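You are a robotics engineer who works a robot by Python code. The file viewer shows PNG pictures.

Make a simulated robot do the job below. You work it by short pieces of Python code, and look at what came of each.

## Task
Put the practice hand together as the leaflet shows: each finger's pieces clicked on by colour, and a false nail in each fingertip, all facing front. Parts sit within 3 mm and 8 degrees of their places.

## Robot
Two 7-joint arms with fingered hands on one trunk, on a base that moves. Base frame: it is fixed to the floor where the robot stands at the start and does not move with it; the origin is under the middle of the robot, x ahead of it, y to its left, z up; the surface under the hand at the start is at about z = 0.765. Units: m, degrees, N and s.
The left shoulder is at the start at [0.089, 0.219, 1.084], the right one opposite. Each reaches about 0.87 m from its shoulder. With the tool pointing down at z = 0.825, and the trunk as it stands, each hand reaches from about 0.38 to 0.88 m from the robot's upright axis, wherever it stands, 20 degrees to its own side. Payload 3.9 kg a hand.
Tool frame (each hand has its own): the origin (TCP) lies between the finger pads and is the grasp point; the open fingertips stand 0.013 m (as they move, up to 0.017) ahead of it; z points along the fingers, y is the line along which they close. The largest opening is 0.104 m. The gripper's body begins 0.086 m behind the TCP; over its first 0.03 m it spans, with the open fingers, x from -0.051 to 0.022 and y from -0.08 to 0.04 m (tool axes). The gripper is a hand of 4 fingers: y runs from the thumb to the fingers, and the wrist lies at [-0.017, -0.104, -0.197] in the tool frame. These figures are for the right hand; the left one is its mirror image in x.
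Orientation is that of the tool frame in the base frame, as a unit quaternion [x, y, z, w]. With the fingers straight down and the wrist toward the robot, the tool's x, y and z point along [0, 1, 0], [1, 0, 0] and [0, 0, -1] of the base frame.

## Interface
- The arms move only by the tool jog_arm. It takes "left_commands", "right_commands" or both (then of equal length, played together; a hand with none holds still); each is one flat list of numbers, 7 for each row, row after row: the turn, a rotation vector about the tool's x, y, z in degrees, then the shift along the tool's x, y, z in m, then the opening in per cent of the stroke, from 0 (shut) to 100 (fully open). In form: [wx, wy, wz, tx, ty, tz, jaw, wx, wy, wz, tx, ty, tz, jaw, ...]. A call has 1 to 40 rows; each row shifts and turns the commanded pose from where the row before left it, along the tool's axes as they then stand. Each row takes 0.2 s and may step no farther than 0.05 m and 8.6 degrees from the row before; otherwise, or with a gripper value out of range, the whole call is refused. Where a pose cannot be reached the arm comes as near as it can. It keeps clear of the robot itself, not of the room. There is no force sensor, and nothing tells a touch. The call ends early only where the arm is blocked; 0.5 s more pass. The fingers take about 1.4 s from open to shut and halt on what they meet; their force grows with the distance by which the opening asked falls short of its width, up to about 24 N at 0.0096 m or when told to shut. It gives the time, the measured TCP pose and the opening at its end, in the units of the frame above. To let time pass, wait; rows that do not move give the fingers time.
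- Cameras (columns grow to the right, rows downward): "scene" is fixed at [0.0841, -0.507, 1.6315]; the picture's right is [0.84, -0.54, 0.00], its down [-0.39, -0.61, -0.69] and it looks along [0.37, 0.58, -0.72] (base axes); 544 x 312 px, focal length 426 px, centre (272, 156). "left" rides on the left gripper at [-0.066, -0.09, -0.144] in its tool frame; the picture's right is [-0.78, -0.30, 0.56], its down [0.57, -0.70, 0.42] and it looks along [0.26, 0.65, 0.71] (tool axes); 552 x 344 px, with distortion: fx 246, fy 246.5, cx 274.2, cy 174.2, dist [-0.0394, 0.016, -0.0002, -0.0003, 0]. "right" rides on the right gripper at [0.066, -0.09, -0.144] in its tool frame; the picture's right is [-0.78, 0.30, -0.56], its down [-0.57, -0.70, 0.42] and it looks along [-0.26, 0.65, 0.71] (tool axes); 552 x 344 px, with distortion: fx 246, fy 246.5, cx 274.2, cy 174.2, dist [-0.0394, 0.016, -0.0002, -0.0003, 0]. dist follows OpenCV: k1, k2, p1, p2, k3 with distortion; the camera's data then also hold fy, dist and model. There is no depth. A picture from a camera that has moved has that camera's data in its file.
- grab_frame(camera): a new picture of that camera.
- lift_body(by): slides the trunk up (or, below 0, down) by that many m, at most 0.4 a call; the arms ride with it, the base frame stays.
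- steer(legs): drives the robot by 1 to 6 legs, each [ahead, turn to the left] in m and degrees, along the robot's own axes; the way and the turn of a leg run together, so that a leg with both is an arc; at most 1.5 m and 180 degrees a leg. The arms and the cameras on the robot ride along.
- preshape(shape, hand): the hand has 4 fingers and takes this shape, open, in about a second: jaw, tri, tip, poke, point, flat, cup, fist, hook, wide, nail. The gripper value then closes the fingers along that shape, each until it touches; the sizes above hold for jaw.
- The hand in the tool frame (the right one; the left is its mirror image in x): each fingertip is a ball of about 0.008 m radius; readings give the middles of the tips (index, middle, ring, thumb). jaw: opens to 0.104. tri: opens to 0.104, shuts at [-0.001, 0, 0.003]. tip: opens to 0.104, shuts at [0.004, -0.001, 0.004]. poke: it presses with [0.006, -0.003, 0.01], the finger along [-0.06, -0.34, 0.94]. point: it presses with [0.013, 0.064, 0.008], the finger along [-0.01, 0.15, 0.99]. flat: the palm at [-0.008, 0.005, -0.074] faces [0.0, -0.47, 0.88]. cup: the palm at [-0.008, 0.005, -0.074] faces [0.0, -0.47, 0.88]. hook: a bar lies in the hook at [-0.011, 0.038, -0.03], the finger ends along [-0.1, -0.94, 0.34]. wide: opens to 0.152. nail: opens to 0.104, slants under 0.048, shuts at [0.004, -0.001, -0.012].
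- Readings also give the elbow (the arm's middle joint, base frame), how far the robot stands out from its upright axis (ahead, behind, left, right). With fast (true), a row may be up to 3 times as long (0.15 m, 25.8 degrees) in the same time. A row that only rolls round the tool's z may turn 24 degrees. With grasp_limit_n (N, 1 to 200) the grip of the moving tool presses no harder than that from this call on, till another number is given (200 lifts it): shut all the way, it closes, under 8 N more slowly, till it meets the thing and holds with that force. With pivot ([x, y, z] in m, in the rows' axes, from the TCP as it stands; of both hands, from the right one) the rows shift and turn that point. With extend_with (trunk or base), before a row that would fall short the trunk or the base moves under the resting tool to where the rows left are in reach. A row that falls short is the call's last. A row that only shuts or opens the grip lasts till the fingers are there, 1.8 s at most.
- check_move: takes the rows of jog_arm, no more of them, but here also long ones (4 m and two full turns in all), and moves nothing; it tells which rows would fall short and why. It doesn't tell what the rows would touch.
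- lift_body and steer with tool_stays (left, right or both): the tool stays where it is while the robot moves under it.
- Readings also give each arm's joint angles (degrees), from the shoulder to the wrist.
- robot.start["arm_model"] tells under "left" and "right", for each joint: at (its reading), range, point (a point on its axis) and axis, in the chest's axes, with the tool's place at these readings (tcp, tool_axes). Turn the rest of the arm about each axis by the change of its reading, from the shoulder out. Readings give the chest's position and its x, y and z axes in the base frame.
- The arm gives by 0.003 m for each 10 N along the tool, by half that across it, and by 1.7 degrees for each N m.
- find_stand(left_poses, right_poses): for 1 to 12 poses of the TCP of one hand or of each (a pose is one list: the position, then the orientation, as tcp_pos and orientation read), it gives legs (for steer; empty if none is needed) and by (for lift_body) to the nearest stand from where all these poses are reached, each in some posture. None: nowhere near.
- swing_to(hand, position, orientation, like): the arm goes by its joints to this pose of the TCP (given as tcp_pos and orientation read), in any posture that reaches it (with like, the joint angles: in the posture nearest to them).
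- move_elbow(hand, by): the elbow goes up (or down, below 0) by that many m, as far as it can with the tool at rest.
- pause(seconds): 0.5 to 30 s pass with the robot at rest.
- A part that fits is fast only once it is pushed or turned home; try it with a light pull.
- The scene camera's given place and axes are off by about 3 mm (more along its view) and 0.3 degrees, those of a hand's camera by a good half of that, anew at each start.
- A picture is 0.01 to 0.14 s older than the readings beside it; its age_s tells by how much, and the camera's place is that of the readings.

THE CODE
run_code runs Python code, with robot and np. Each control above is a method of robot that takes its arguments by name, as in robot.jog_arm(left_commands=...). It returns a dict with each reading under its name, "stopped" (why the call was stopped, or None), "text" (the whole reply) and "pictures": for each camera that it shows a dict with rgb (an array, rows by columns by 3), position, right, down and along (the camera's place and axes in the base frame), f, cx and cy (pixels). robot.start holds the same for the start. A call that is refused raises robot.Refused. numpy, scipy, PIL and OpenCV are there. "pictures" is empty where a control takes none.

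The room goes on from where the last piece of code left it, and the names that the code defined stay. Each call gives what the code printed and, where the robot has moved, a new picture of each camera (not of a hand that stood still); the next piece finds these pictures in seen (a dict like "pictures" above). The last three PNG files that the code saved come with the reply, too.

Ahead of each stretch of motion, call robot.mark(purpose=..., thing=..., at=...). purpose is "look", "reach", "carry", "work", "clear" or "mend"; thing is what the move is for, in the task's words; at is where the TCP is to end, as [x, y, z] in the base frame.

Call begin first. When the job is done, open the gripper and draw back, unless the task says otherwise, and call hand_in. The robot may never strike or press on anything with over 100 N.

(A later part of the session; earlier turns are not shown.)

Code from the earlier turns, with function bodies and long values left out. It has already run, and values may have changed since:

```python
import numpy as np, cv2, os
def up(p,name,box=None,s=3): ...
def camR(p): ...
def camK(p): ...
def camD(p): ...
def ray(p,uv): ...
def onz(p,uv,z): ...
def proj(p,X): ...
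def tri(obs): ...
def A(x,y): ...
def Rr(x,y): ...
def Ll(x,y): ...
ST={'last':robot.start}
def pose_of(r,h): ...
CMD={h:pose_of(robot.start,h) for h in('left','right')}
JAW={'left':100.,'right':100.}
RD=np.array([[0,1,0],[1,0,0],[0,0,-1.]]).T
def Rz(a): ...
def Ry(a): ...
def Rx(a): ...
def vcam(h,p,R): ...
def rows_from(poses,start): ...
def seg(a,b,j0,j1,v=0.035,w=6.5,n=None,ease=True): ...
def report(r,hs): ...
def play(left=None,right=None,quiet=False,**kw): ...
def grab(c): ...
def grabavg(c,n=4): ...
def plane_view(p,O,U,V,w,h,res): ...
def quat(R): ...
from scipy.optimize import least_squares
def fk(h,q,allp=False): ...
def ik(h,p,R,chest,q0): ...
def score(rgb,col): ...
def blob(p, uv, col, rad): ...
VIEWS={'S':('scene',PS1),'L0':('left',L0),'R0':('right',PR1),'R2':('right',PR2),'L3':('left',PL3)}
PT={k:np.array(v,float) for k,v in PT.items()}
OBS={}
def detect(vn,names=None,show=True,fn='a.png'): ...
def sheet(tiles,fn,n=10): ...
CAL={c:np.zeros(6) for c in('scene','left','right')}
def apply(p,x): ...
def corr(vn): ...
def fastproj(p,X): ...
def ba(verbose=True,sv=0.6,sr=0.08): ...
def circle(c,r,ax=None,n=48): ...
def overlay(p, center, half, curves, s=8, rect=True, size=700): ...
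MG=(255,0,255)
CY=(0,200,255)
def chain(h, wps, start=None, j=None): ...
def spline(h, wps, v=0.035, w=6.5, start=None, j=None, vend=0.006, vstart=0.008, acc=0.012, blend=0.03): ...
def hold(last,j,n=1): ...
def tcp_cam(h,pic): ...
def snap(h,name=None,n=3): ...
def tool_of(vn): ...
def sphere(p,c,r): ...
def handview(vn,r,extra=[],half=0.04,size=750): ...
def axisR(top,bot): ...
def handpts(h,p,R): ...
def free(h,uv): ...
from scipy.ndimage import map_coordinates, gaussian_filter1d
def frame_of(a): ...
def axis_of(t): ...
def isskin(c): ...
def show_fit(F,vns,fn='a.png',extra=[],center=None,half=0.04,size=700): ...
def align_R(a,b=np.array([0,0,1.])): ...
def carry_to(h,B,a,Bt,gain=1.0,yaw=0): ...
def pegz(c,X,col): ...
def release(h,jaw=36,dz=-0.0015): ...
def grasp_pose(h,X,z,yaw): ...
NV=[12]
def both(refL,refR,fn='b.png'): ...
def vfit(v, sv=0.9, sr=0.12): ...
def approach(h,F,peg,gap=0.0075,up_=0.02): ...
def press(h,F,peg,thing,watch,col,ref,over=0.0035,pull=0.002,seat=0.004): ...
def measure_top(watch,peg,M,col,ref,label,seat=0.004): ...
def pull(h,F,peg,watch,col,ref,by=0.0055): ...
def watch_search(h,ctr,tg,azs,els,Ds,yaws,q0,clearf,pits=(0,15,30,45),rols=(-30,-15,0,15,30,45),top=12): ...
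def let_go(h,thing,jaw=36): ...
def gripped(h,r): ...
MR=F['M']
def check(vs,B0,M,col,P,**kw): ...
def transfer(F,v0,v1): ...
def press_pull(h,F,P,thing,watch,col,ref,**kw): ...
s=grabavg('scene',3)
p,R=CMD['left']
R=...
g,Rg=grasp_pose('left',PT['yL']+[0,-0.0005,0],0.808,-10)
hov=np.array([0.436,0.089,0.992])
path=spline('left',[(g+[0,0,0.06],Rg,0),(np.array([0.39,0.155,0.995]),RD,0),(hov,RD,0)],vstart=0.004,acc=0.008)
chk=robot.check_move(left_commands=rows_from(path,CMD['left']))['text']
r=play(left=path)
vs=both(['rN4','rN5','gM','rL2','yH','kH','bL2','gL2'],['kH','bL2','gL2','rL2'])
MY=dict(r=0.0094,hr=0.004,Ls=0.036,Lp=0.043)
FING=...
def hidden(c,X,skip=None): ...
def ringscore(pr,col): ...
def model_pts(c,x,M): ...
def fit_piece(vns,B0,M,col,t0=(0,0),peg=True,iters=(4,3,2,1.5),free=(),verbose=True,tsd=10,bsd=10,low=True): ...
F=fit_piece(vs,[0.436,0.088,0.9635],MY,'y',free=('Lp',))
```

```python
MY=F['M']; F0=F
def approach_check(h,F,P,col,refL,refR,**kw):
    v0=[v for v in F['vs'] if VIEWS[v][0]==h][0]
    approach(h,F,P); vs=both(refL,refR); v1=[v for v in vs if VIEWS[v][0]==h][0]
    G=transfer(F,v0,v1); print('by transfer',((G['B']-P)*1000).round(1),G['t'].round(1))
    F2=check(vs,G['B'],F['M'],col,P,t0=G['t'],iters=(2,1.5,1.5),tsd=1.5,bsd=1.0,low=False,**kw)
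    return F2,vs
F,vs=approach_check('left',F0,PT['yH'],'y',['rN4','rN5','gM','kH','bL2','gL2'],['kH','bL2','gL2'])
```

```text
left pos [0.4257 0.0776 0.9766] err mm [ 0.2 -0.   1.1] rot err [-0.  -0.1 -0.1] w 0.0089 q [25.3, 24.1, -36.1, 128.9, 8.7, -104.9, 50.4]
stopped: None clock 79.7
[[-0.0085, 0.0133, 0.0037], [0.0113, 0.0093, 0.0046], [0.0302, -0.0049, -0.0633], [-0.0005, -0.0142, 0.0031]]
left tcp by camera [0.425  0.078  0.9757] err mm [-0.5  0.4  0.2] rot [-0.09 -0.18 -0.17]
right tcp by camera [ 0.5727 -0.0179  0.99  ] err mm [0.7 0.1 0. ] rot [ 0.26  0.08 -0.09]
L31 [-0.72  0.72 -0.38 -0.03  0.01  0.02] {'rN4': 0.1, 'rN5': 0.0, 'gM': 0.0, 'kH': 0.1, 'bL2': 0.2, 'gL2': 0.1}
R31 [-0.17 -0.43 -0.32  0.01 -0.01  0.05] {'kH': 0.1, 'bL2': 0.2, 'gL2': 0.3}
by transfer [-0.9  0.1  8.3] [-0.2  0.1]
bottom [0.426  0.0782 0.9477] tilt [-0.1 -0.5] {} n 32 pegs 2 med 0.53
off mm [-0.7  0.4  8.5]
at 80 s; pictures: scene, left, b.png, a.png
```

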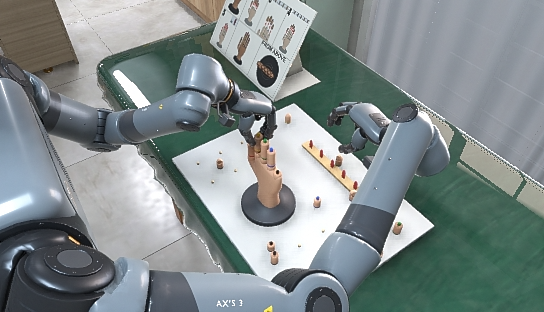

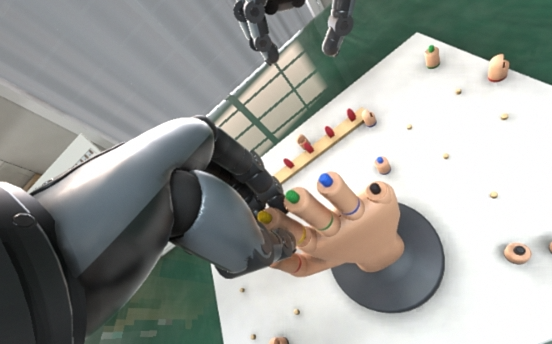

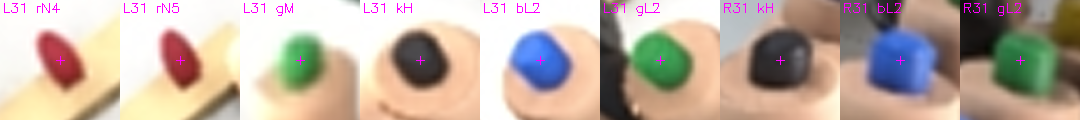

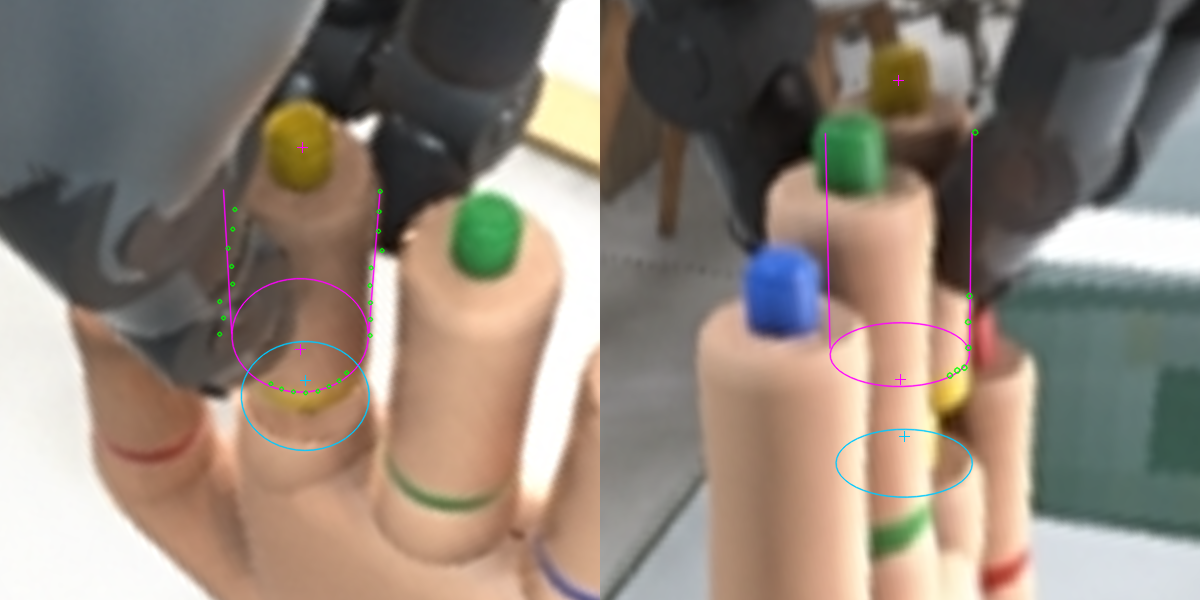

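```python
def ring_z(c,P,r,col,span=0.006):
    v=c['position']-P; v[2]=0; v/=np.linalg.norm(v); s=np.cross([0,0,1.],v); zs=np.arange(-span,span,0.0001)+P[2]-0.002; prof=[]
    for th in np.radians(np.linspace(-62,62,25)):
        n=v*np.cos(th)+s*np.sin(th); X=np.array([P[0],P[1],0])+r*n+zs[:,None]*[0,0,1.]
        if hidden(c,X[len(X)//2],col): continue
        uv=fastproj(c,X); pr=np.stack([map_coordinates(c['rgb'][...,k].astype(float),[uv[:,1],uv[:,0]],order=1) for k in range(3)],1)
        if not(isskin(pr[3]) and isskin(pr[-4])): continue
        prof.append(ringscore(pr,col))
    if not prof: return np.nan,np.nan,0
    p=np.mean(prof,0); bg=np.linspace(p[:12].mean(),p[-12:].mean(),len(p)); p=p-bg; m=p>p.max()/2
    return zs[m].mean(),m.sum()*0.0001,len(prof)
def measure_top(watch,P,M,col,ref,label,seat=0.004):
    c=dict(corr(watch)); c['rgb']=grabavg(VIEWS[watch][0],3)['rgb']
    b=pegz(c,PT[ref],ref[0]); c['position']=c['position']-(b-PT[ref])
    z,w,n=ring_z(c,np.array(P),M['r'],col); d=np.array([0,0,(z-(P[2]-0.002))*1000]); print(label,'ring off its place (mm)',round(d[2],2),'band',round(w*1000,1),'n',n)
    return d,overlay(c,np.array(P)+[0,0,0.01],0.03,[],size=500)
c=corr(vs[1])
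for k,rr in(('b',0.0094),('g',0.0097),('r',0.01)): z,w,n=ring_z(c,PT[k+'H'],rr,k); print(k,round((z-PT[k+'H'][2]+0.002)*1000,2),w,n)
def press_pull(h,F,P,thing,watch,col,ref,**kw):
    d1,i1=press(h,F,P,thing,watch,col,ref,**kw); ims=[i1]; ok=False
    if not abs(d1[2])>1.3:
        d2,i2=pull(h,F,P,watch,col,ref,by=0.0062+(0 if np.isnan(d1[2]) else max(0,d1[2])*0.001)); ims.append(i2); ok=(d2[2]-d1[2])<0.5
    c=grabavg(h,3); ims.append(overlay(apply(c,CAL[h]),P+[0,0,0.012],0.035,[],size=500))
    sheet(ims,'a.png',len(ims)); print('holds' if ok else 'NOT OK'); return ok
ok=press_pull('left',F,PT['yH'],'yellow long finger piece',vs[1],'y','bL2')
```

```text
b 1.1 0.0037 25
g 0.35 0.0038 8
r 1.25 0.0036000000000000003 9
left pos [0.4271 0.0798 0.9647] err mm [0.8 2.4 5.2] rot err [ 0.2 -0.2 -0. ] w 0.0084 q [23.8, 24.4, -36.6, 128.1, 8.0, -102.6, 50.5]
stopped: None clock 81.4
[[-0.0085, 0.0133, 0.0037], [0.0113, 0.0093, 0.0046], [0.0298, -0.0047, -0.0655], [-0.0005, -0.0142, 0.0031]]
pressed ring off its place (mm) 0.75 band 4.6 n 6
left pos [0.4258 0.0791 0.9657] err mm [-0.5  1.7 -0.8] rot err [ 0.2  0.  -0. ] w 0.0086 q [24.2, 24.1, -36.5, 128.1, 8.2, -103.3, 50.5]
stopped: None clock 82.1
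pulled ring off its place (mm) 0.7 band 4.7 n 7
holds
at 82 s; pictures: scene, left, a.png
```

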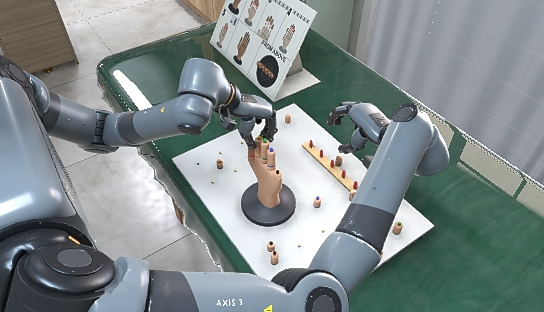

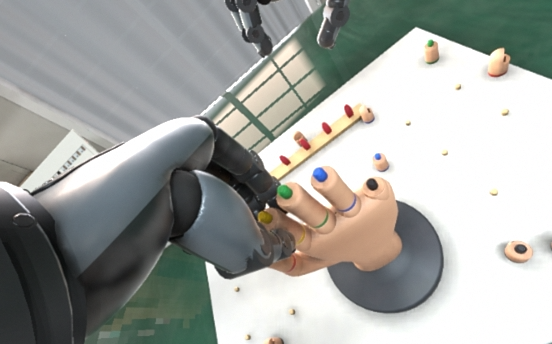

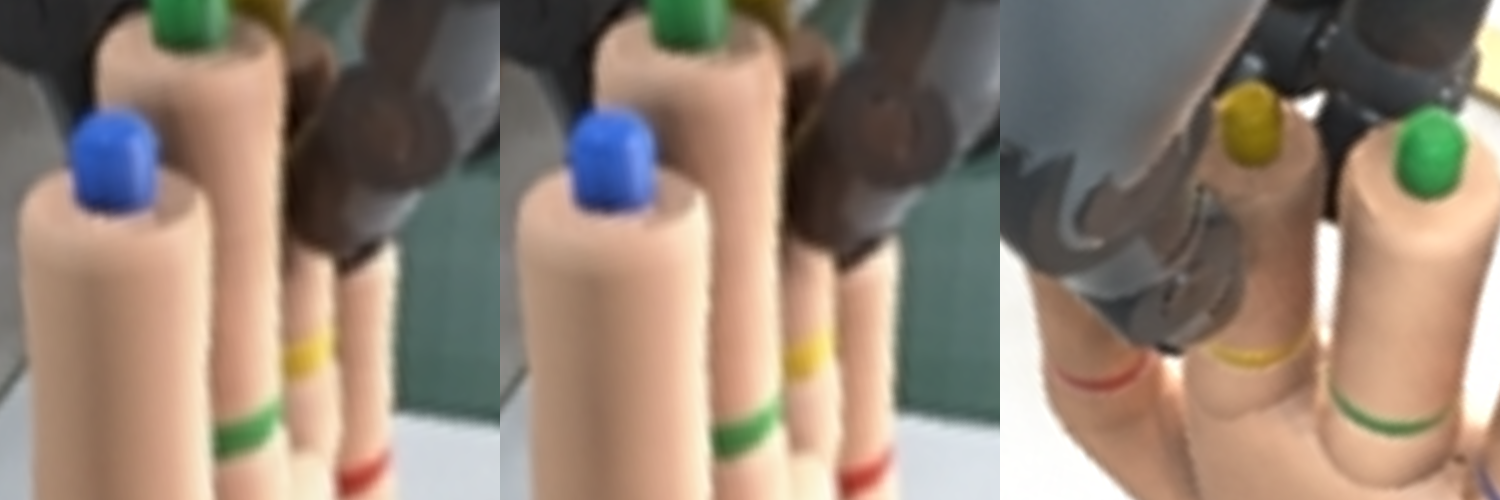

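```python
PT['yL2']=PT['yH']+[0,0,MY['Lp']-0.0033]; FING['y']=(PT['yH'][:2],0.0098,PT['yL2'][2]-0.004)
tg=np.array([[0.429,0.006,0.93],[0.428,0.055,0.99],[0.426,0.08,0.97],[0.429,0.006,1.03],[0.428,0.055,1.07]])
res=watch_search('left',np.array([0.428,0.04,0.985]),tg,(-120,-127,-135),(15,25),(0.22,0.26),range(-120,-44,15),np.array([55,33,-32,67,80,-69,-50.]),lambda hp:np.min(np.maximum(hp[:,1]-0.15,hp[:,0]-0.505)),rols=(-45,-30,-15,0,15),top=20)
```

```text
17 -120 25 0.26 -90 30 -15 [0.572 0.088 1.005] 0.041 [434. 142.] [ 69.  27. -23.  35. 112. -98. -70.]
14 -120 25 0.26 -90 45 -15 [0.572 0.07  1.048] 0.041 [477. 203.] [  68.   24.   -9.   32.  113. -101.  -71.]
at 82 s; pictures: none, as the robot has not moved
```

```python
res=watch_search('left',np.array([0.428,0.04,0.985]),tg,(-112,-118,-124),(20,30),(0.25,0.28),range(-90,-29,15),np.array([55,33,-32,67,100,-69,-50.]),lambda hp:np.min(np.maximum(hp[:,1]-0.15,hp[:,0]-0.50)),pits=(-15,0,15,30),rols=(-60,-45,-30,-15,0),top=25)
```

```text
33 -112 30 0.25 -90 30 0 [0.575 0.091 1.03 ] 0.05 [461. 130.] [ 55.  37. -21.  68. 111. -82. -63.]
33 -112 30 0.28 -45 0 -45 [0.543 0.162 0.977] 0.043 [448. 190.] [ 51.  45. -29.  67. 111. -82. -11.]
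32 -112 30 0.28 -60 15 -30 [0.57  0.147 0.996] 0.042 [460. 161.] [ 56.  41. -26.  61. 110. -83. -34.]
31 -112 30 0.28 -75 30 -15 [0.585 0.121 1.035] 0.044 [477. 163.] [ 56.  37. -18.  60. 111. -84. -53.]
30 -112 30 0.28 -90 30 0 [0.585 0.115 1.045] 0.06 [460. 130.] [ 58.  38. -21.  62. 113. -85. -65.]
22 -112 20 0.28 -60 15 -45 [0.541 0.148 0.961] 0.046 [416. 157.] [ 56.  35. -25.  47. 115. -93. -37.]
21 -118 30 0.28 -60 0 -45 [0.539 0.149 0.977] 0.046 [413. 167.] [ 63.  39. -38.  48. 116. -94. -26.]
20 -118 30 0.28 -90 15 -15 [0.568 0.127 0.997] 0.042 [397. 112.] [ 71.  35. -40.  43. 115. -95. -64.]
19 -124 30 0.25 -90 30 -15 [0.576 0.063 1.02 ] 0.049 [465. 164.] [ 71.  25. -23.  35. 112. -96. -67.]
18 -118 30 0.28 -90 30 -15 [0.568 0.098 1.035] 0.042 [430. 171.] [ 68.  31. -25.  41. 117. -97. -65.]
14 -118 20 0.28 -60 0 -45 [0.549 0.167 0.932] 0.064 [447. 121.] [  68.   26.  -22.   22.   95. -101.  -40.]
at 82 s; pictures: none, as the robot has not moved
```

```python
WL_R=Rz(-60)@Rx(-45)@RD; WL_p=np.array([0.542,0.152,0.977])
s=grabavg('scene',3); print({k:(blob(s,OBS[('S',k)],k[0],2)[0]-OBS[('S',k)]).round(2) for k in('kL','kM','bM')})
let_go('left','yellow long finger piece')
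g,Rg=grasp_pose('right',PT['kL'],0.802,-10)
p,R=CMD['left']
robot.mark(purpose='reach',thing='black long finger piece',at=g.tolist())
pl=spline('left',[(p+[0,0,0.062],R,36),(np.array([0.48,0.14,1.035]),Rz(-25)@Rx(-15)@RD,42),(WL_p,WL_R,42)])
pr=spline('right',[(np.array([0.52,-0.13,1.0]),Rz(50)@Ry(-20)@Rx(10)@RD,42),(g+[0.02,-0.015,0.11],Rg,42),(g+[0,0,0.04],Rg,42)])
n=max(len(pl),len(pr)); pl+=[pl[-1]]*(n-len(pl)); pr+=[pr[-1]]*(n-len(pr))
chk=robot.check_move(left_commands=rows_from(pl,CMD['left']),right_commands=rows_from(pr,CMD['right']))['text']; print(n,chk)
if 'every row' in chk:
    r=play(left=pl,right=pr)
    vs=both(['gL2','yL2','rL2','bL2','kH','bM','kM'],['kL','kM','bM'])
    up(VIEWS[vs[0]][1],'a.png',(300,40,552,300),4)
```

```text
{'kL': array([ 0.06, -0.02]), 'kM': array([-0.01,  0.03]), 'bM': array([-0.  ,  0.06])}
22 every row is in reach
left fingertips at the last pose, as now bent (base frame): [[0.547, 0.125, 0.981], [0.56, 0.132, 0.967], [0.59, 0.187, 0.995], [0.527, 0.175, 0.976]]
right fingertips at the last pose, as now bent (base frame): [[0.384, -0.097, 0.838], [0.382, -0.117, 0.838], [0.342, -0.13, 0.896], [0.323, -0.096, 0.839]]
left pos [0.5427 0.1523 0.9782] err mm [0.7 0.3 1.2] rot err [-0.2 -0.  -0.2] w 0.0436 q [59.0, 23.8, -2.9, 45.9, 82.1, -107.5, -24.6]
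right pos [ 0.3537 -0.1021  0.8417] err mm [-0.4 -1.1 -0.3] rot err [0.2 0.1 0. ] w 0.0439 q [23.0, 50.0, -64.3, 133.1, 3.8, -90.4, 87.3]
stopped: None clock 88.6
left tcp by camera [0.5414 0.1522 0.977 ] err mm [-0.6  0.2 -0. ] rot [-0.25 -0.06 -0.29]
right tcp by camera [ 0.3551 -0.1017  0.841 ] err mm [ 1.  -0.7 -1. ] rot [ 0.16  0.03 -0.  ]
L32 [ 0.32 -0.06 -0.08 -0.   -0.04  0.01] {'gL2': 0.7, 'yL2': 2.3, 'rL2': 0.4, 'bL2': 0.5, 'kH': 4.8, 'bM': 0.4}
R32 [-0.19  0.66 -0.76 -0.    0.03  0.14] {'kL': 0.7, 'kM': 0.2, 'bM': 0.3}
at 89 s; pictures: scene, right, left, b.png, a.png
```

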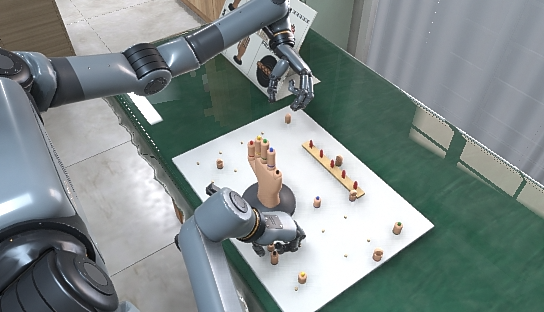

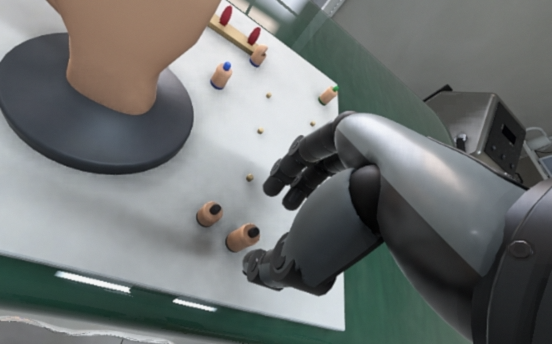

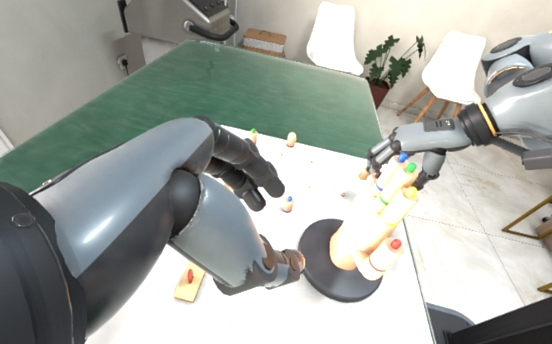

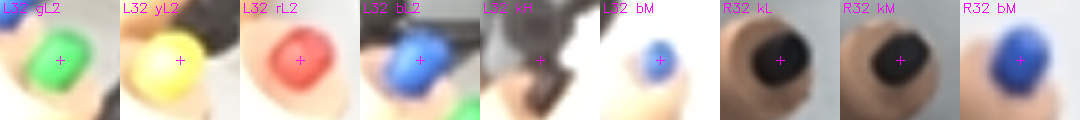

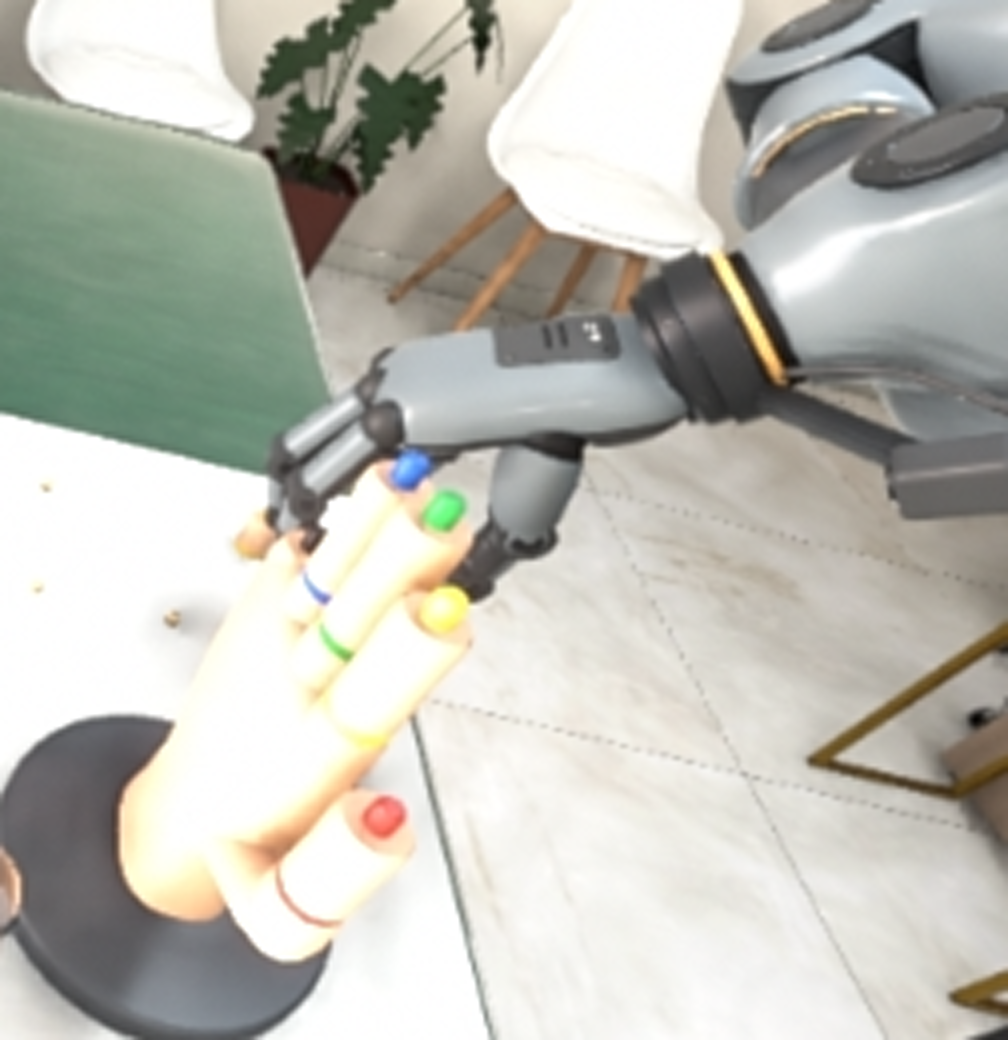

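```python
T=detect(vs[1],['gM','rN4','rN5'])+detect(vs[0],['gM','rN1']); sheet(T,'b.png',5)
ba(False,sv=0.9,sr=0.12); print(CAL,{k:PT[k] for k in PT if k[0]=='k' or k[-1] in '2M'})
q,R=tool_of(vs[1]); X=PT['kL']; print('in tool',R.T@(X-q))
im1=handview(vs[1],ST['last'],[(circle(X-[0,0,0.004],0.0088),MG),(circle([X[0],X[1],0.7795],0.0088),MG)],half=0.055,size=600)
im2=overlay(corr(vs[0]),[0.428,0.05,0.96],0.05,[(PT[k],MG) for k in('yL2','gL2','bL2','rL2','kH')]+[(circle(PT['yL2']-[0,0,0.004],0.0094),MG)],size=600)
sheet([im1,im2],'a.png',2)
print([int(grab('left')['rgb'].mean()) for _ in range(10)])
```

```text
{'scene': array([-0.4093,  0.556 ,  3.6987, -0.0416,  0.214 , -0.0573]), 'left': array([ 0.9241, -1.7561, -0.3793, -0.0818,  0.1876, -0.0891]), 'right': array([ 0.4345,  0.9786,  1.9986, -0.0376, -0.1218, -0.05  ])} {'kL': array([ 0.3536, -0.1011,  0.8165]), 'kM': array([ 0.365 , -0.0695,  0.8035]), 'yM': array([ 0.379 , -0.1707,  0.8053]), 'bM': array([ 0.5271, -0.027 ,  0.8097]), 'gM': array([ 0.6385, -0.1896,  0.8141]), 'kH': array([0.4299, 0.0059, 0.9326]), 'rN2': array([0.6321, 0.0943, 0.8007]), 'bL2': array([0.4289, 0.03  , 0.9825]), 'gL2': array([0.4278, 0.054 , 0.9896]), 'rL2': array([0.4259, 0.1099, 0.9385]), 'yL2': array([0.4268, 0.0777, 0.9789])}
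in tool [ 0.0003 -0.0014  0.0247]
[169, 164, 159, 156, 157, 155, 158, 153, 154, 175]
at 89 s; pictures: b.png, a.png
```

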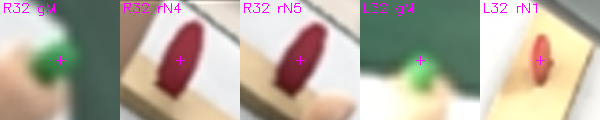

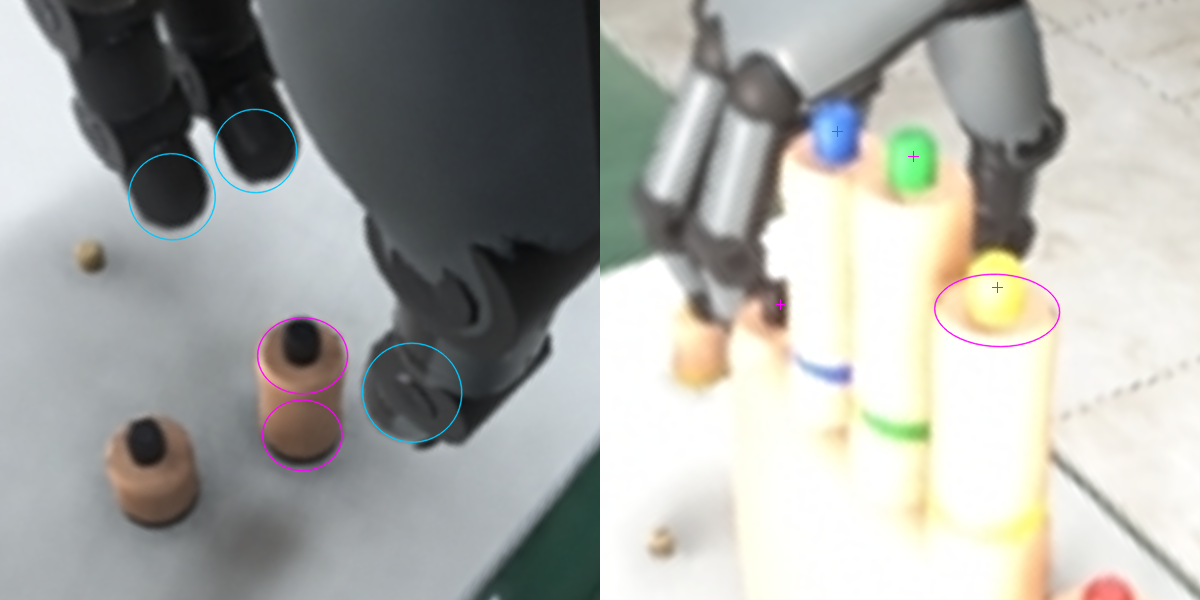

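```python
for k in[(vs[1],'gM'),(vs[0],'gM'),(vs[0],'rN1')]: OBS.pop(k,None)
ba(False,sv=0.9,sr=0.12); print({k:PT[k] for k in PT if k[0]=='k'})
g,Rg=grasp_pose('right',PT['kL'],0.803,-10)
r=play(right=spline('right',[(g,Rg,42)],v=0.02)+[(g,Rg,0)],grasp_limit_n=14); print(r['right_fingertips'])
assert gripped('right',r)
hov=np.array([0.437,-0.004,0.975])
robot.mark(purpose='carry',thing='black long finger piece',at=[0.43,0.006,0.952])
path=spline('right',[(g+[0,0,0.06],Rg,0),(np.array([0.41,-0.06,0.975]),RD,0),(hov,RD,0)],vstart=0.004,acc=0.008)
chk=robot.check_move(right_commands=rows_from(path,CMD['right']))['text']; print(chk); assert 'every row' in chk
r=play(right=path); print(r['right_fingertips'])
def grabavg(c,n=3):
    ps=[grab(c) for _ in range(n if c!='left' else 8)]
    if c=='left': ps=sorted(ps,key=lambda q:q['rgb'].mean())[:n]
    p=dict(ps[-1]); p['rgb']=np.mean([q['rgb'].astype(float) for q in ps],0).round().astype(np.uint8); return p
vs=both(['gL2','rL2','bL2','bM'],['kH','bL2','gL2','yL2','rL2','bM','kM','rN1','rN2','rN3'])
ba(False,sv=0.9,sr=0.12); print({k:PT[k] for k in PT if k[1]=='H' or k[-1]=='2'})
MK=dict(r=0.0088,hr=0.004,Ls=0.028,Lp=0.035)
F=fit_piece(vs,hov+[0.0,0.001,-0.023],MK,'k',free=('Lp','r'))
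show_fit(F,vs,half=0.04,size=600,extra=[(circle(PT['kH']-[0,0,0.0033],0.0088),CY),(PT['kH'],CY)])
```

```text
{'kL': array([ 0.3535, -0.1012,  0.8163]), 'kM': array([ 0.365 , -0.0696,  0.8032]), 'kH': array([0.4298, 0.0056, 0.9327])}
right pos [ 0.3544 -0.103   0.8009] err mm [ 0.1 -1.6 -2.1] rot err [0.2 0.1 0. ] w 0.0098 q [21.9, 49.5, -67.7, 128.0, 0.3, -85.3, 89.4]
stopped: None clock 91.9
[[0.0076, 0.0133, 0.0037], [-0.0107, 0.0079, 0.0037], [-0.0305, -0.0072, -0.0552], [0.0, -0.0154, 0.0032]]
every row is in reach
right fingertips at the last pose, as now bent (base frame): [[0.45, 0.004, 0.971], [0.445, -0.015, 0.971], [0.43, -0.034, 1.031], [0.422, -0.004, 0.972]]
right pos [ 0.4377 -0.0037  0.9758] err mm [0.7 0.3 0.8] rot err [-0.2 -0.2 -0.2] w 0.0082 q [48.9, 34.5, -55.8, 122.6, 26.0, -100.6, 76.0]
stopped: None clock 95.2
[[0.0076, 0.0133, 0.0037], [-0.0112, 0.0074, 0.0043], [-0.03, -0.0048, -0.0644], [-0.0008, -0.013, 0.0017]]
left tcp by camera [0.5413 0.1523 0.9767] err mm [-0.7  0.3 -0.3] rot [-0.25 -0.05 -0.29]
right tcp by camera [ 0.4363 -0.0043  0.9755] err mm [-0.7 -0.3  0.5] rot [-0.08 -0.33 -0.14]
L33 [-0.11 -0.33 -0.39 -0.01 -0.04  0.02] {'gL2': 0.3, 'rL2': 0.2, 'bL2': 0.2, 'bM': 0.3}
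R33 [-0.1  -1.24  0.97  0.08  0.01 -0.  ] {'kH': 0.3, 'bL2': 0.2, 'gL2': 0.1, 'yL2': 0.4, 'rL2': 0.2, 'rN1': 0.2, 'rN2': 0.1, 'rN3': 0.5}
{'rH': array([0.4256, 0.1095, 0.903 ]), 'yH': array([0.4267, 0.0776, 0.9391]), 'gH': array([0.4277, 0.0536, 0.9439]), 'bH': array([0.4287, 0.0298, 0.9394]), 'kH': array([0.4295, 0.0057, 0.9329]), 'rN2': array([0.6318, 0.0942, 0.8009]), 'bL2': array([0.4285, 0.0297, 0.9827]), 'gL2': array([0.4275, 0.0537, 0.9898]), 'rL2': array([0.4256, 0.1097, 0.9388]), 'yL2': array([0.4268, 0.0777, 0.9789])}
bottom [ 0.4395 -0.0063  0.9504] tilt [-0.2  6. ] {'Lp': 0.037, 'r': 0.0095} n 55 pegs 2 med 0.79
at 95 s; pictures: scene, right, b.png, a.png
```

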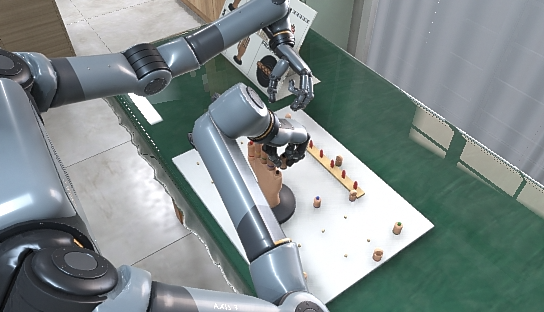

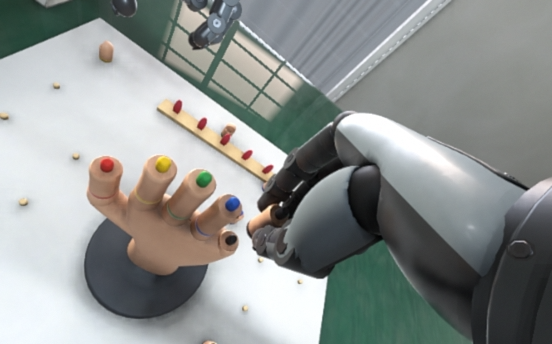

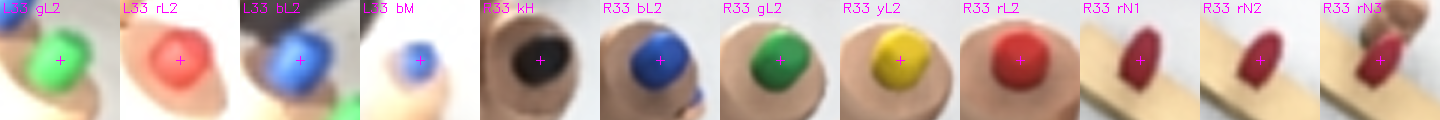

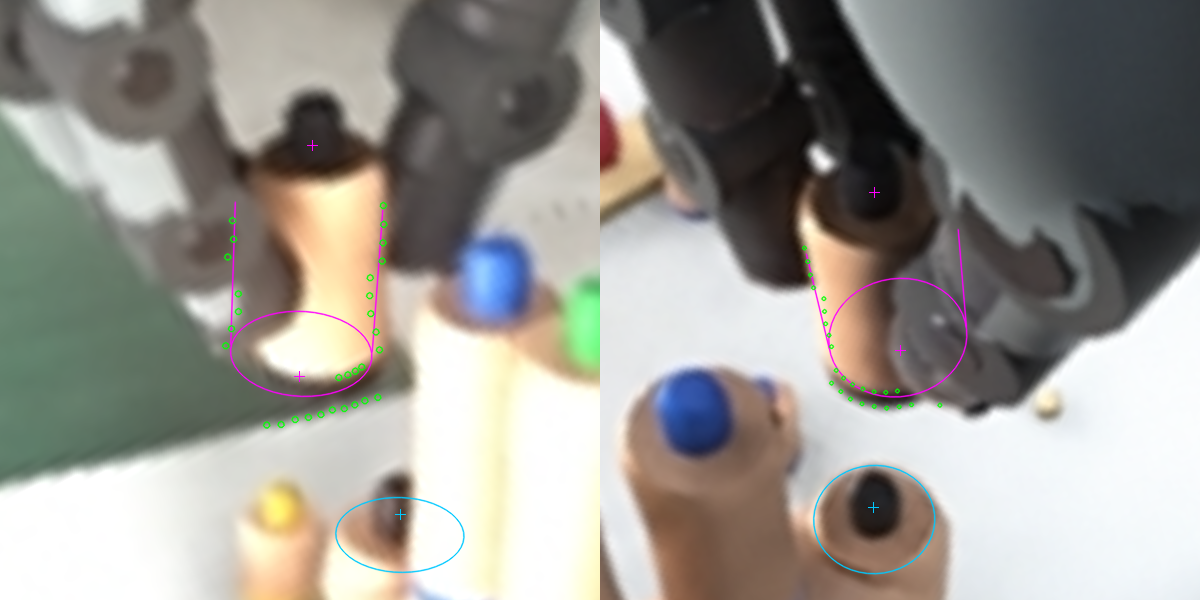

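```python
OV={}
def look(vs,center,half=0.025,size=700,gam={},curves=[],fn='a.png',grid=True):
    ims=[]
    for v in vs:
        c=dict(corr(v)); g_=gam.get(v,0.65 if VIEWS[v][0]=='right' else 1.0)
        c['rgb']=(255*(c['rgb']/255.)**g_).astype(np.uint8)
        im=overlay(c,center,half,curves,size=size); OV[v]=(np.array(center),half,size)
        if grid:
            for t in range(0,size,50):
                cv2.line(im,(t,0),(t,6 if t%100 else 12),(255,0,0),1); cv2.line(im,(0,t),(6 if t%100 else 12,t),(255,0,0),1)
        ims.append(im)
    sheet(ims,fn,len(ims))
def ovuv(v,px):
    center,half,size=OV[v]; c=corr(v); o=c['position']; a=center-o; a=a/np.linalg.norm(a); r=np.cross(a,[0,0,1.]); r/=np.linalg.norm(r); d=np.cross(a,r)
    X=center+((px[0]%size)-size/2+.5)*(2*half/size)*r+(px[1]-size/2+.5)*(2*half/size)*d
    return fastproj(c,X[None])[0]
look(vs,[0.438,-0.003,0.968],half=0.028)
```

```text
at 95 s; pictures: a.png
```

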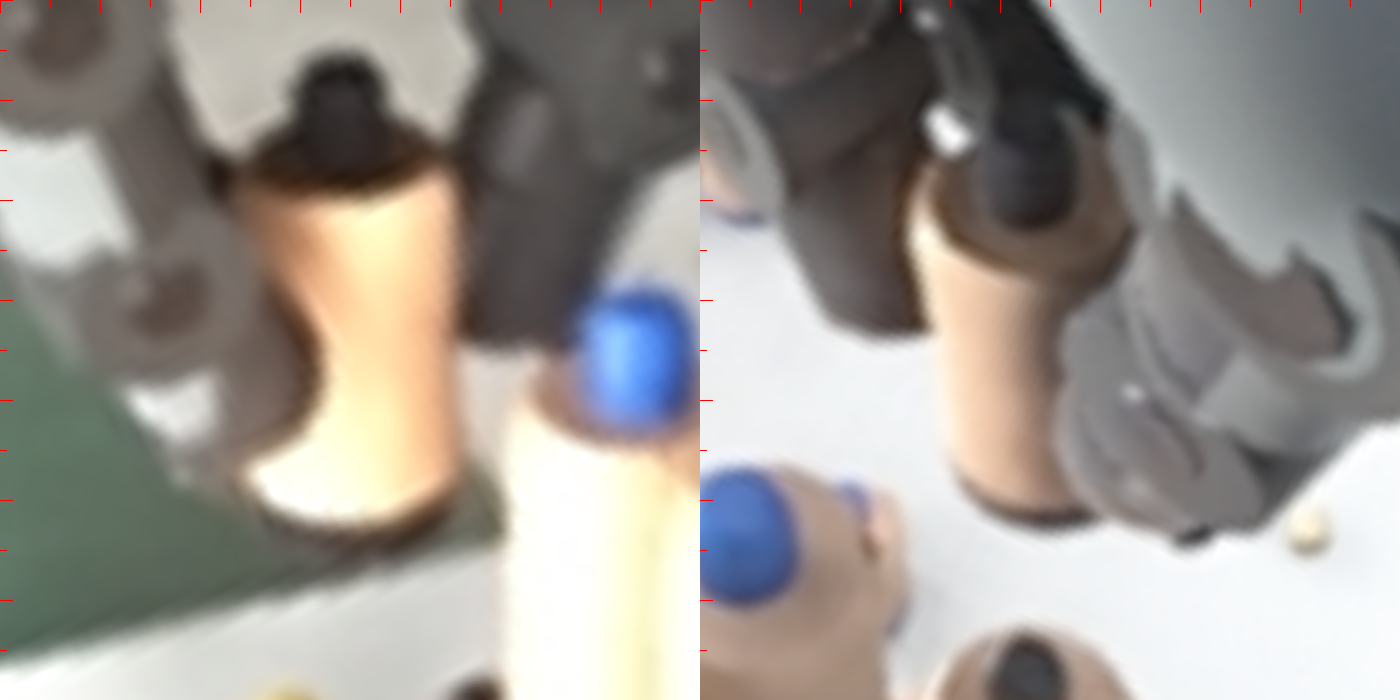

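```python
def manual(vs,top,ring,M):
    Xt,e1=tri([(corr(v),ovuv(v,p)) for v,p in zip(vs,top)]); Xr,e2=tri([(corr(v),ovuv(v,p)) for v,p in zip(vs,ring)])
    a=Xt-Xr; L=np.linalg.norm(a); a/=L; M=dict(M); M['Lp']=L+M['hr']; B=Xr-a*M['hr']; t=np.degrees(np.arctan(a[:2]/a[2]))
    print('manual',B.round(4),t.round(1),round(M['Lp'],4),e1,e2)
    return dict(B=B,a=a,t=t,M=M,meas=[],pegs=[],x=np.r_[B*1000,t],vs=vs)
Fm=manual(vs,[(342,113),(1027,168)],[(351,470),(1050,428)],MK)
F=fit_piece(vs,Fm['B'],Fm['M'],'k',t0=Fm['t'],peg=False,iters=(1.2,1,1),tsd=0.7,bsd=0.5,low=False)
show_fit(F,vs,half=0.03,size=600)
```

```text
manual [ 0.4378 -0.0032  0.9528] [2.  2.1] 0.037 [array([0., 0.]), array([ 0., -0.])] [array([-0. , -0.1]), array([-0.1,  0.1])]
bottom [ 0.438  -0.0044  0.953 ] tilt [2.3 4. ] {} n 34 pegs 0 med 0.53
at 95 s; pictures: a.png
```

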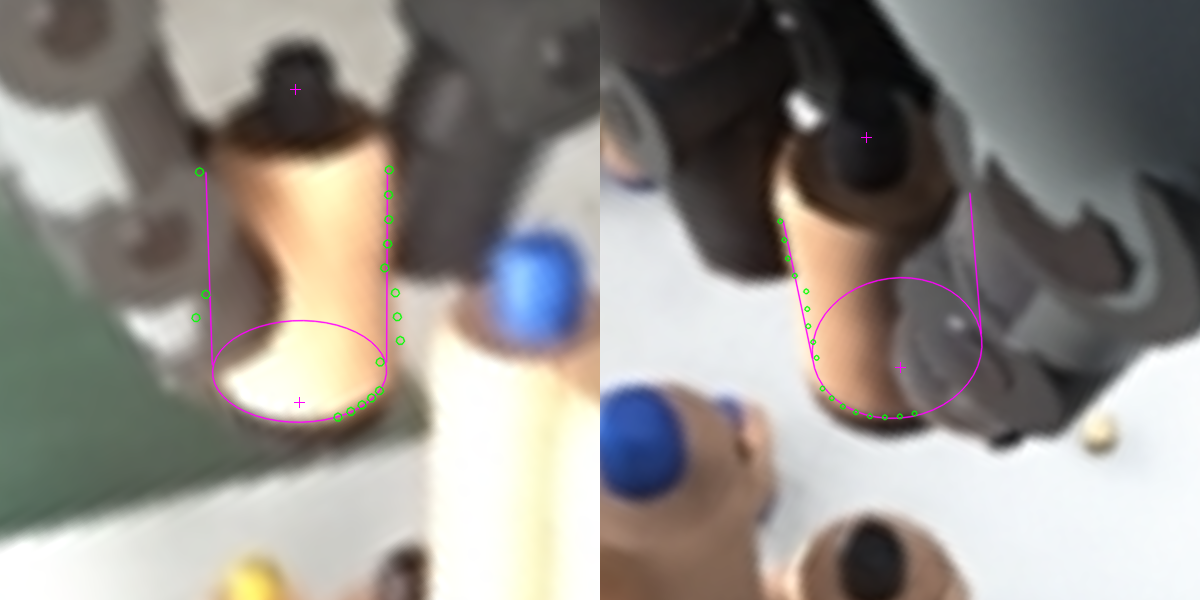

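```python
MK=Fm['M']
def approach_T(h,F,P,refL,refR,half=0.03,**kw):
    v0=[v for v in F['vs'] if VIEWS[v][0]==h][0]
    approach(h,F,P,**kw); vs=both(refL,refR); v1=[v for v in vs if VIEWS[v][0]==h][0]
    G=transfer(F,v0,v1); G['vs']=vs; print('by transfer',((G['B']-P)*1000).round(1),G['t'].round(1))
    M=G['M']; Fr=frame_of(G['a'])
    look(vs,P+[0,0,0.016],half=half,curves=[(circle(G['B']+G['a']*M['hr'],M['r'],Fr),MG),(G['B']+G['a']*M['Lp'],MG),(circle(P-[0,0,0.0033],M['r']),CY),(P,CY)])
    return G,vs
G,vs=approach_T('right',Fm,PT['kH'],['gL2','rL2','bL2','bM'],['bL2','gL2','yL2','rL2','rN1','rN2'])
```

```text
right pos [0.4289 0.0033 0.9622] err mm [ 1.  -0.7 -0.2] rot err [-0.2 -0.1 -0.2] w 0.0081 q [46.4, 34.6, -58.2, 124.2, 21.4, -98.2, 78.4]
stopped: None clock 96.3
[[0.0076, 0.0133, 0.0037], [-0.0112, 0.0074, 0.0043], [-0.03, -0.0036, -0.0633], [0.0002, -0.0135, 0.0021]]
left tcp by camera [0.5414 0.1523 0.977 ] err mm [-0.6  0.3 -0. ] rot [-0.25 -0.06 -0.28]
right tcp by camera [0.4293 0.004  0.9623] err mm [ 1.4  0.  -0.1] rot [-0.03 -0.2  -0.11]
L34 [ 0.16 -0.13 -0.13  0.02 -0.04  0.02] {'gL2': 0.2, 'rL2': 0.1, 'bL2': 0.3, 'bM': 0.2}
R34 [-0.48  0.91 -0.1  -0.02  0.01 -0.05] {'bL2': 0.1, 'gL2': 0.0, 'yL2': 0.1, 'rL2': 0.2, 'rN1': 0.5, 'rN2': 0.5}
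by transfer [-0.  -0.3  6.2] [0.2 0. ]
at 96 s; pictures: scene, right, b.png, a.png
```

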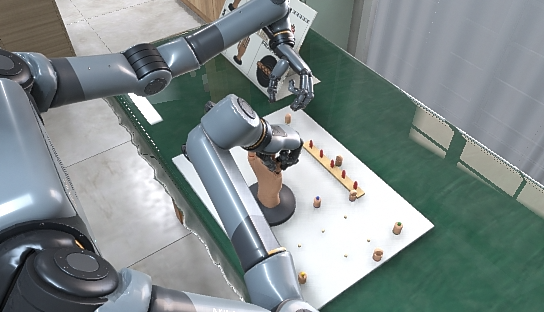

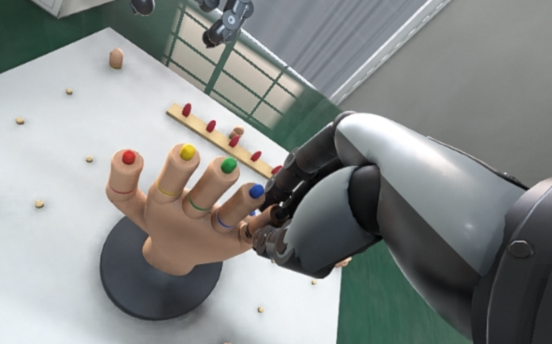

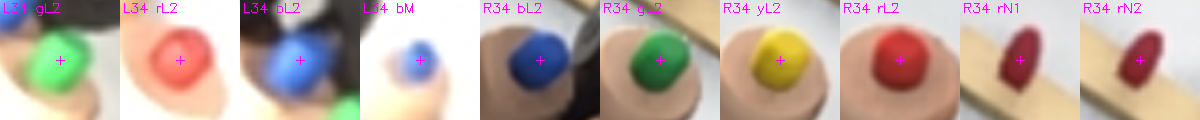

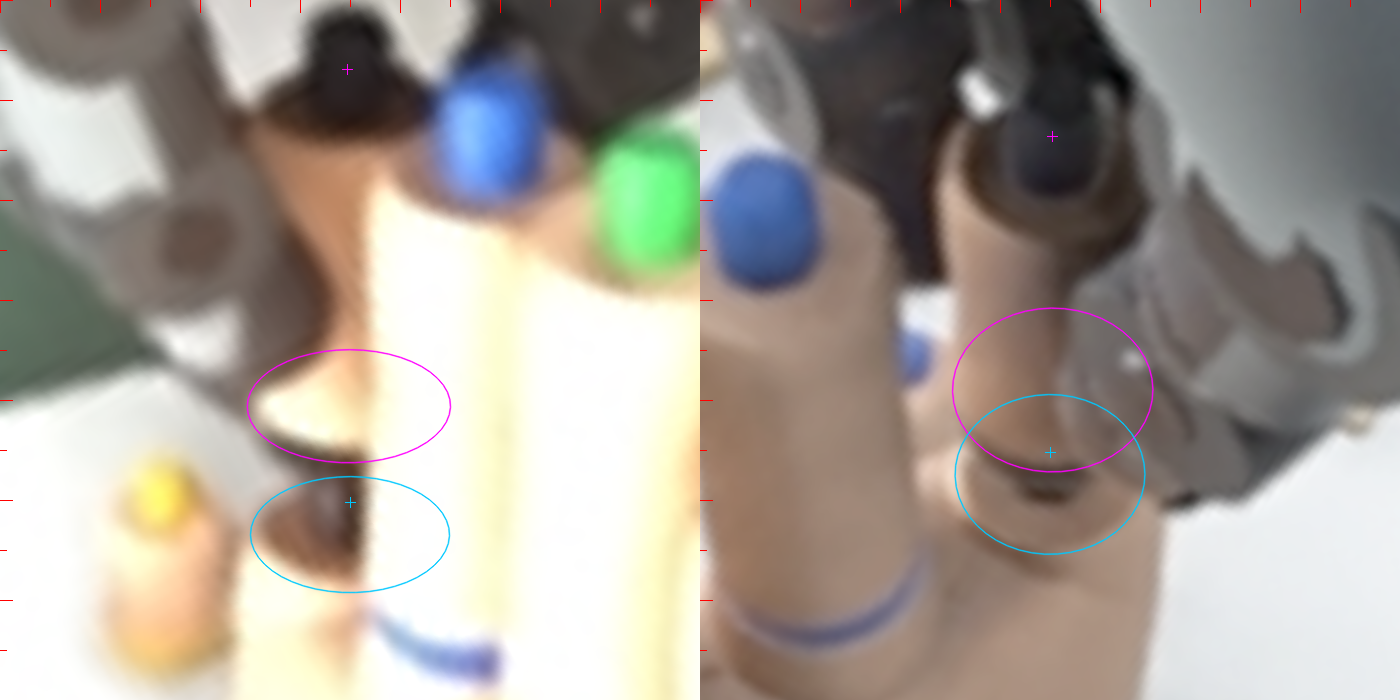

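```python
def skinish(c): return isskin(c) or min(c)>200
def ring_z(c,P,r,col,span=0.006):
    v=c['position']-P; v[2]=0; v/=np.linalg.norm(v); s=np.cross([0,0,1.],v); zs=np.arange(-span,span,0.0001)+P[2]-0.0013; prof=[]
    for th in np.radians(np.linspace(-62,62,25)):
        n=v*np.cos(th)+s*np.sin(th); X=np.array([P[0],P[1],0])+r*n+zs[:,None]*[0,0,1.]
        if hidden(c,X[len(X)//2],col): continue
        uv=fastproj(c,X); pr=np.stack([map_coordinates(c['rgb'][...,k].astype(float),[uv[:,1],uv[:,0]],order=1) for k in range(3)],1)
        if not(skinish(pr[3]) and skinish(pr[-4])): continue
        prof.append(ringscore(pr,col))
    if not prof: return np.nan,np.nan,0
    p=np.mean(prof,0); bg=np.linspace(p[:12].mean(),p[-12:].mean(),len(p)); p=p-bg; m=p>p.max()/2
    return zs[m].mean(),m.sum()*0.0001,len(prof)
import io,contextlib
def seat_check(P,M,col,refs,label):
    with contextlib.redirect_stdout(io.StringIO()): vs=both(*refs)
    out=[]; ims=[]
    for v in vs:
        c=corr(v); z,w,n=ring_z(c,np.array(P),M['r'],col); out.append((z-(P[2]-0.0013))*1000)
        print(label,v,'ring off (mm)',round(out[-1],2),'band',round(w*1000,1),'n',n)
        ims.append(overlay(c,np.array(P)+[0,0,0.008],0.025,[],size=400))
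    return np.array(out),ims
def press_pull(h,F,P,thing,col,refs,over=0.0035,seat=0.0033,yaw=0):
    j=JAW[h]; z0=F['B'][2]; zb=max(z0-0.0015,min(z0,P[2]+0.005))
    p1,R=carry_to(h,F['B'],F['a'],[P[0],P[1],zb],yaw=yaw); p2=p1-[0,0,zb-(P[2]-seat)+over]
    robot.mark(purpose='work',thing=thing,at=p2.tolist())
    n=max(3,int(np.ceil((p1[2]-p2[2])/0.0026)))
    r=play(**{h:[(p1,R,j)]+seg((p1,R),(p2,R),j,j,n=n,ease=False)+[(p2,R,j)]}); print(r[h+'_fingertips'])
    d1,ims=seat_check(P,F['M'],col,refs,'pressed'); w=1 if h=='left' else 0; ok=False
    dd=d1[w] if not np.isnan(d1[w]) else d1[1-w]
    if abs(dd)<1.3:
        p3=p2+[0,0,over+0.0025+max(0,dd)*0.001]
        r=play(**{h:seg((p2,R),(p3,R),j,j,n=2,ease=False)+[(p3,R,j)]})
        d2,i2=seat_check(P,F['M'],col,refs,'pulled'); ims+=i2; ok=np.nanmax(d2-d1)<0.7
    sheet(ims,'a.png',len(ims)); print('holds' if ok else 'NOT OK'); return ok
G['B'][2]+=0.0005
ok=press_pull('right',G,PT['kH'],'black long finger piece','k',(['gL2','rL2','bL2','bM'],['bL2','gL2','yL2','rL2','rN1','rN2']))
```

```text
right pos [0.428  0.0035 0.9516] err mm [ 0.1 -0.8  2.6] rot err [-0.  -0.2 -0.1] w 0.0081 q [45.3, 34.9, -59.2, 123.9, 19.8, -96.7, 78.7]
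stopped: None clock 97.8
[[0.0076, 0.0133, 0.0037], [-0.0112, 0.0074, 0.0043], [-0.03, -0.0036, -0.0633], [0.0001, -0.0135, 0.0024]]
pressed L35 ring off (mm) 0.9 band 3.3 n 12
pressed R35 ring off (mm) 1.25 band 4.0 n 8
right pos [0.4282 0.0037 0.952 ] err mm [ 0.3 -0.6 -3.9] rot err [-0.2  0.1 -0. ] w 0.0082 q [45.4, 34.8, -59.0, 123.9, 20.3, -97.1, 78.6]
stopped: None clock 98.6
pulled L36 ring off (mm) 0.9 band 3.3 n 12
pulled R36 ring off (mm) 1.25 band 4.2 n 9
holds
at 99 s; pictures: scene, right, b.png, a.png
```

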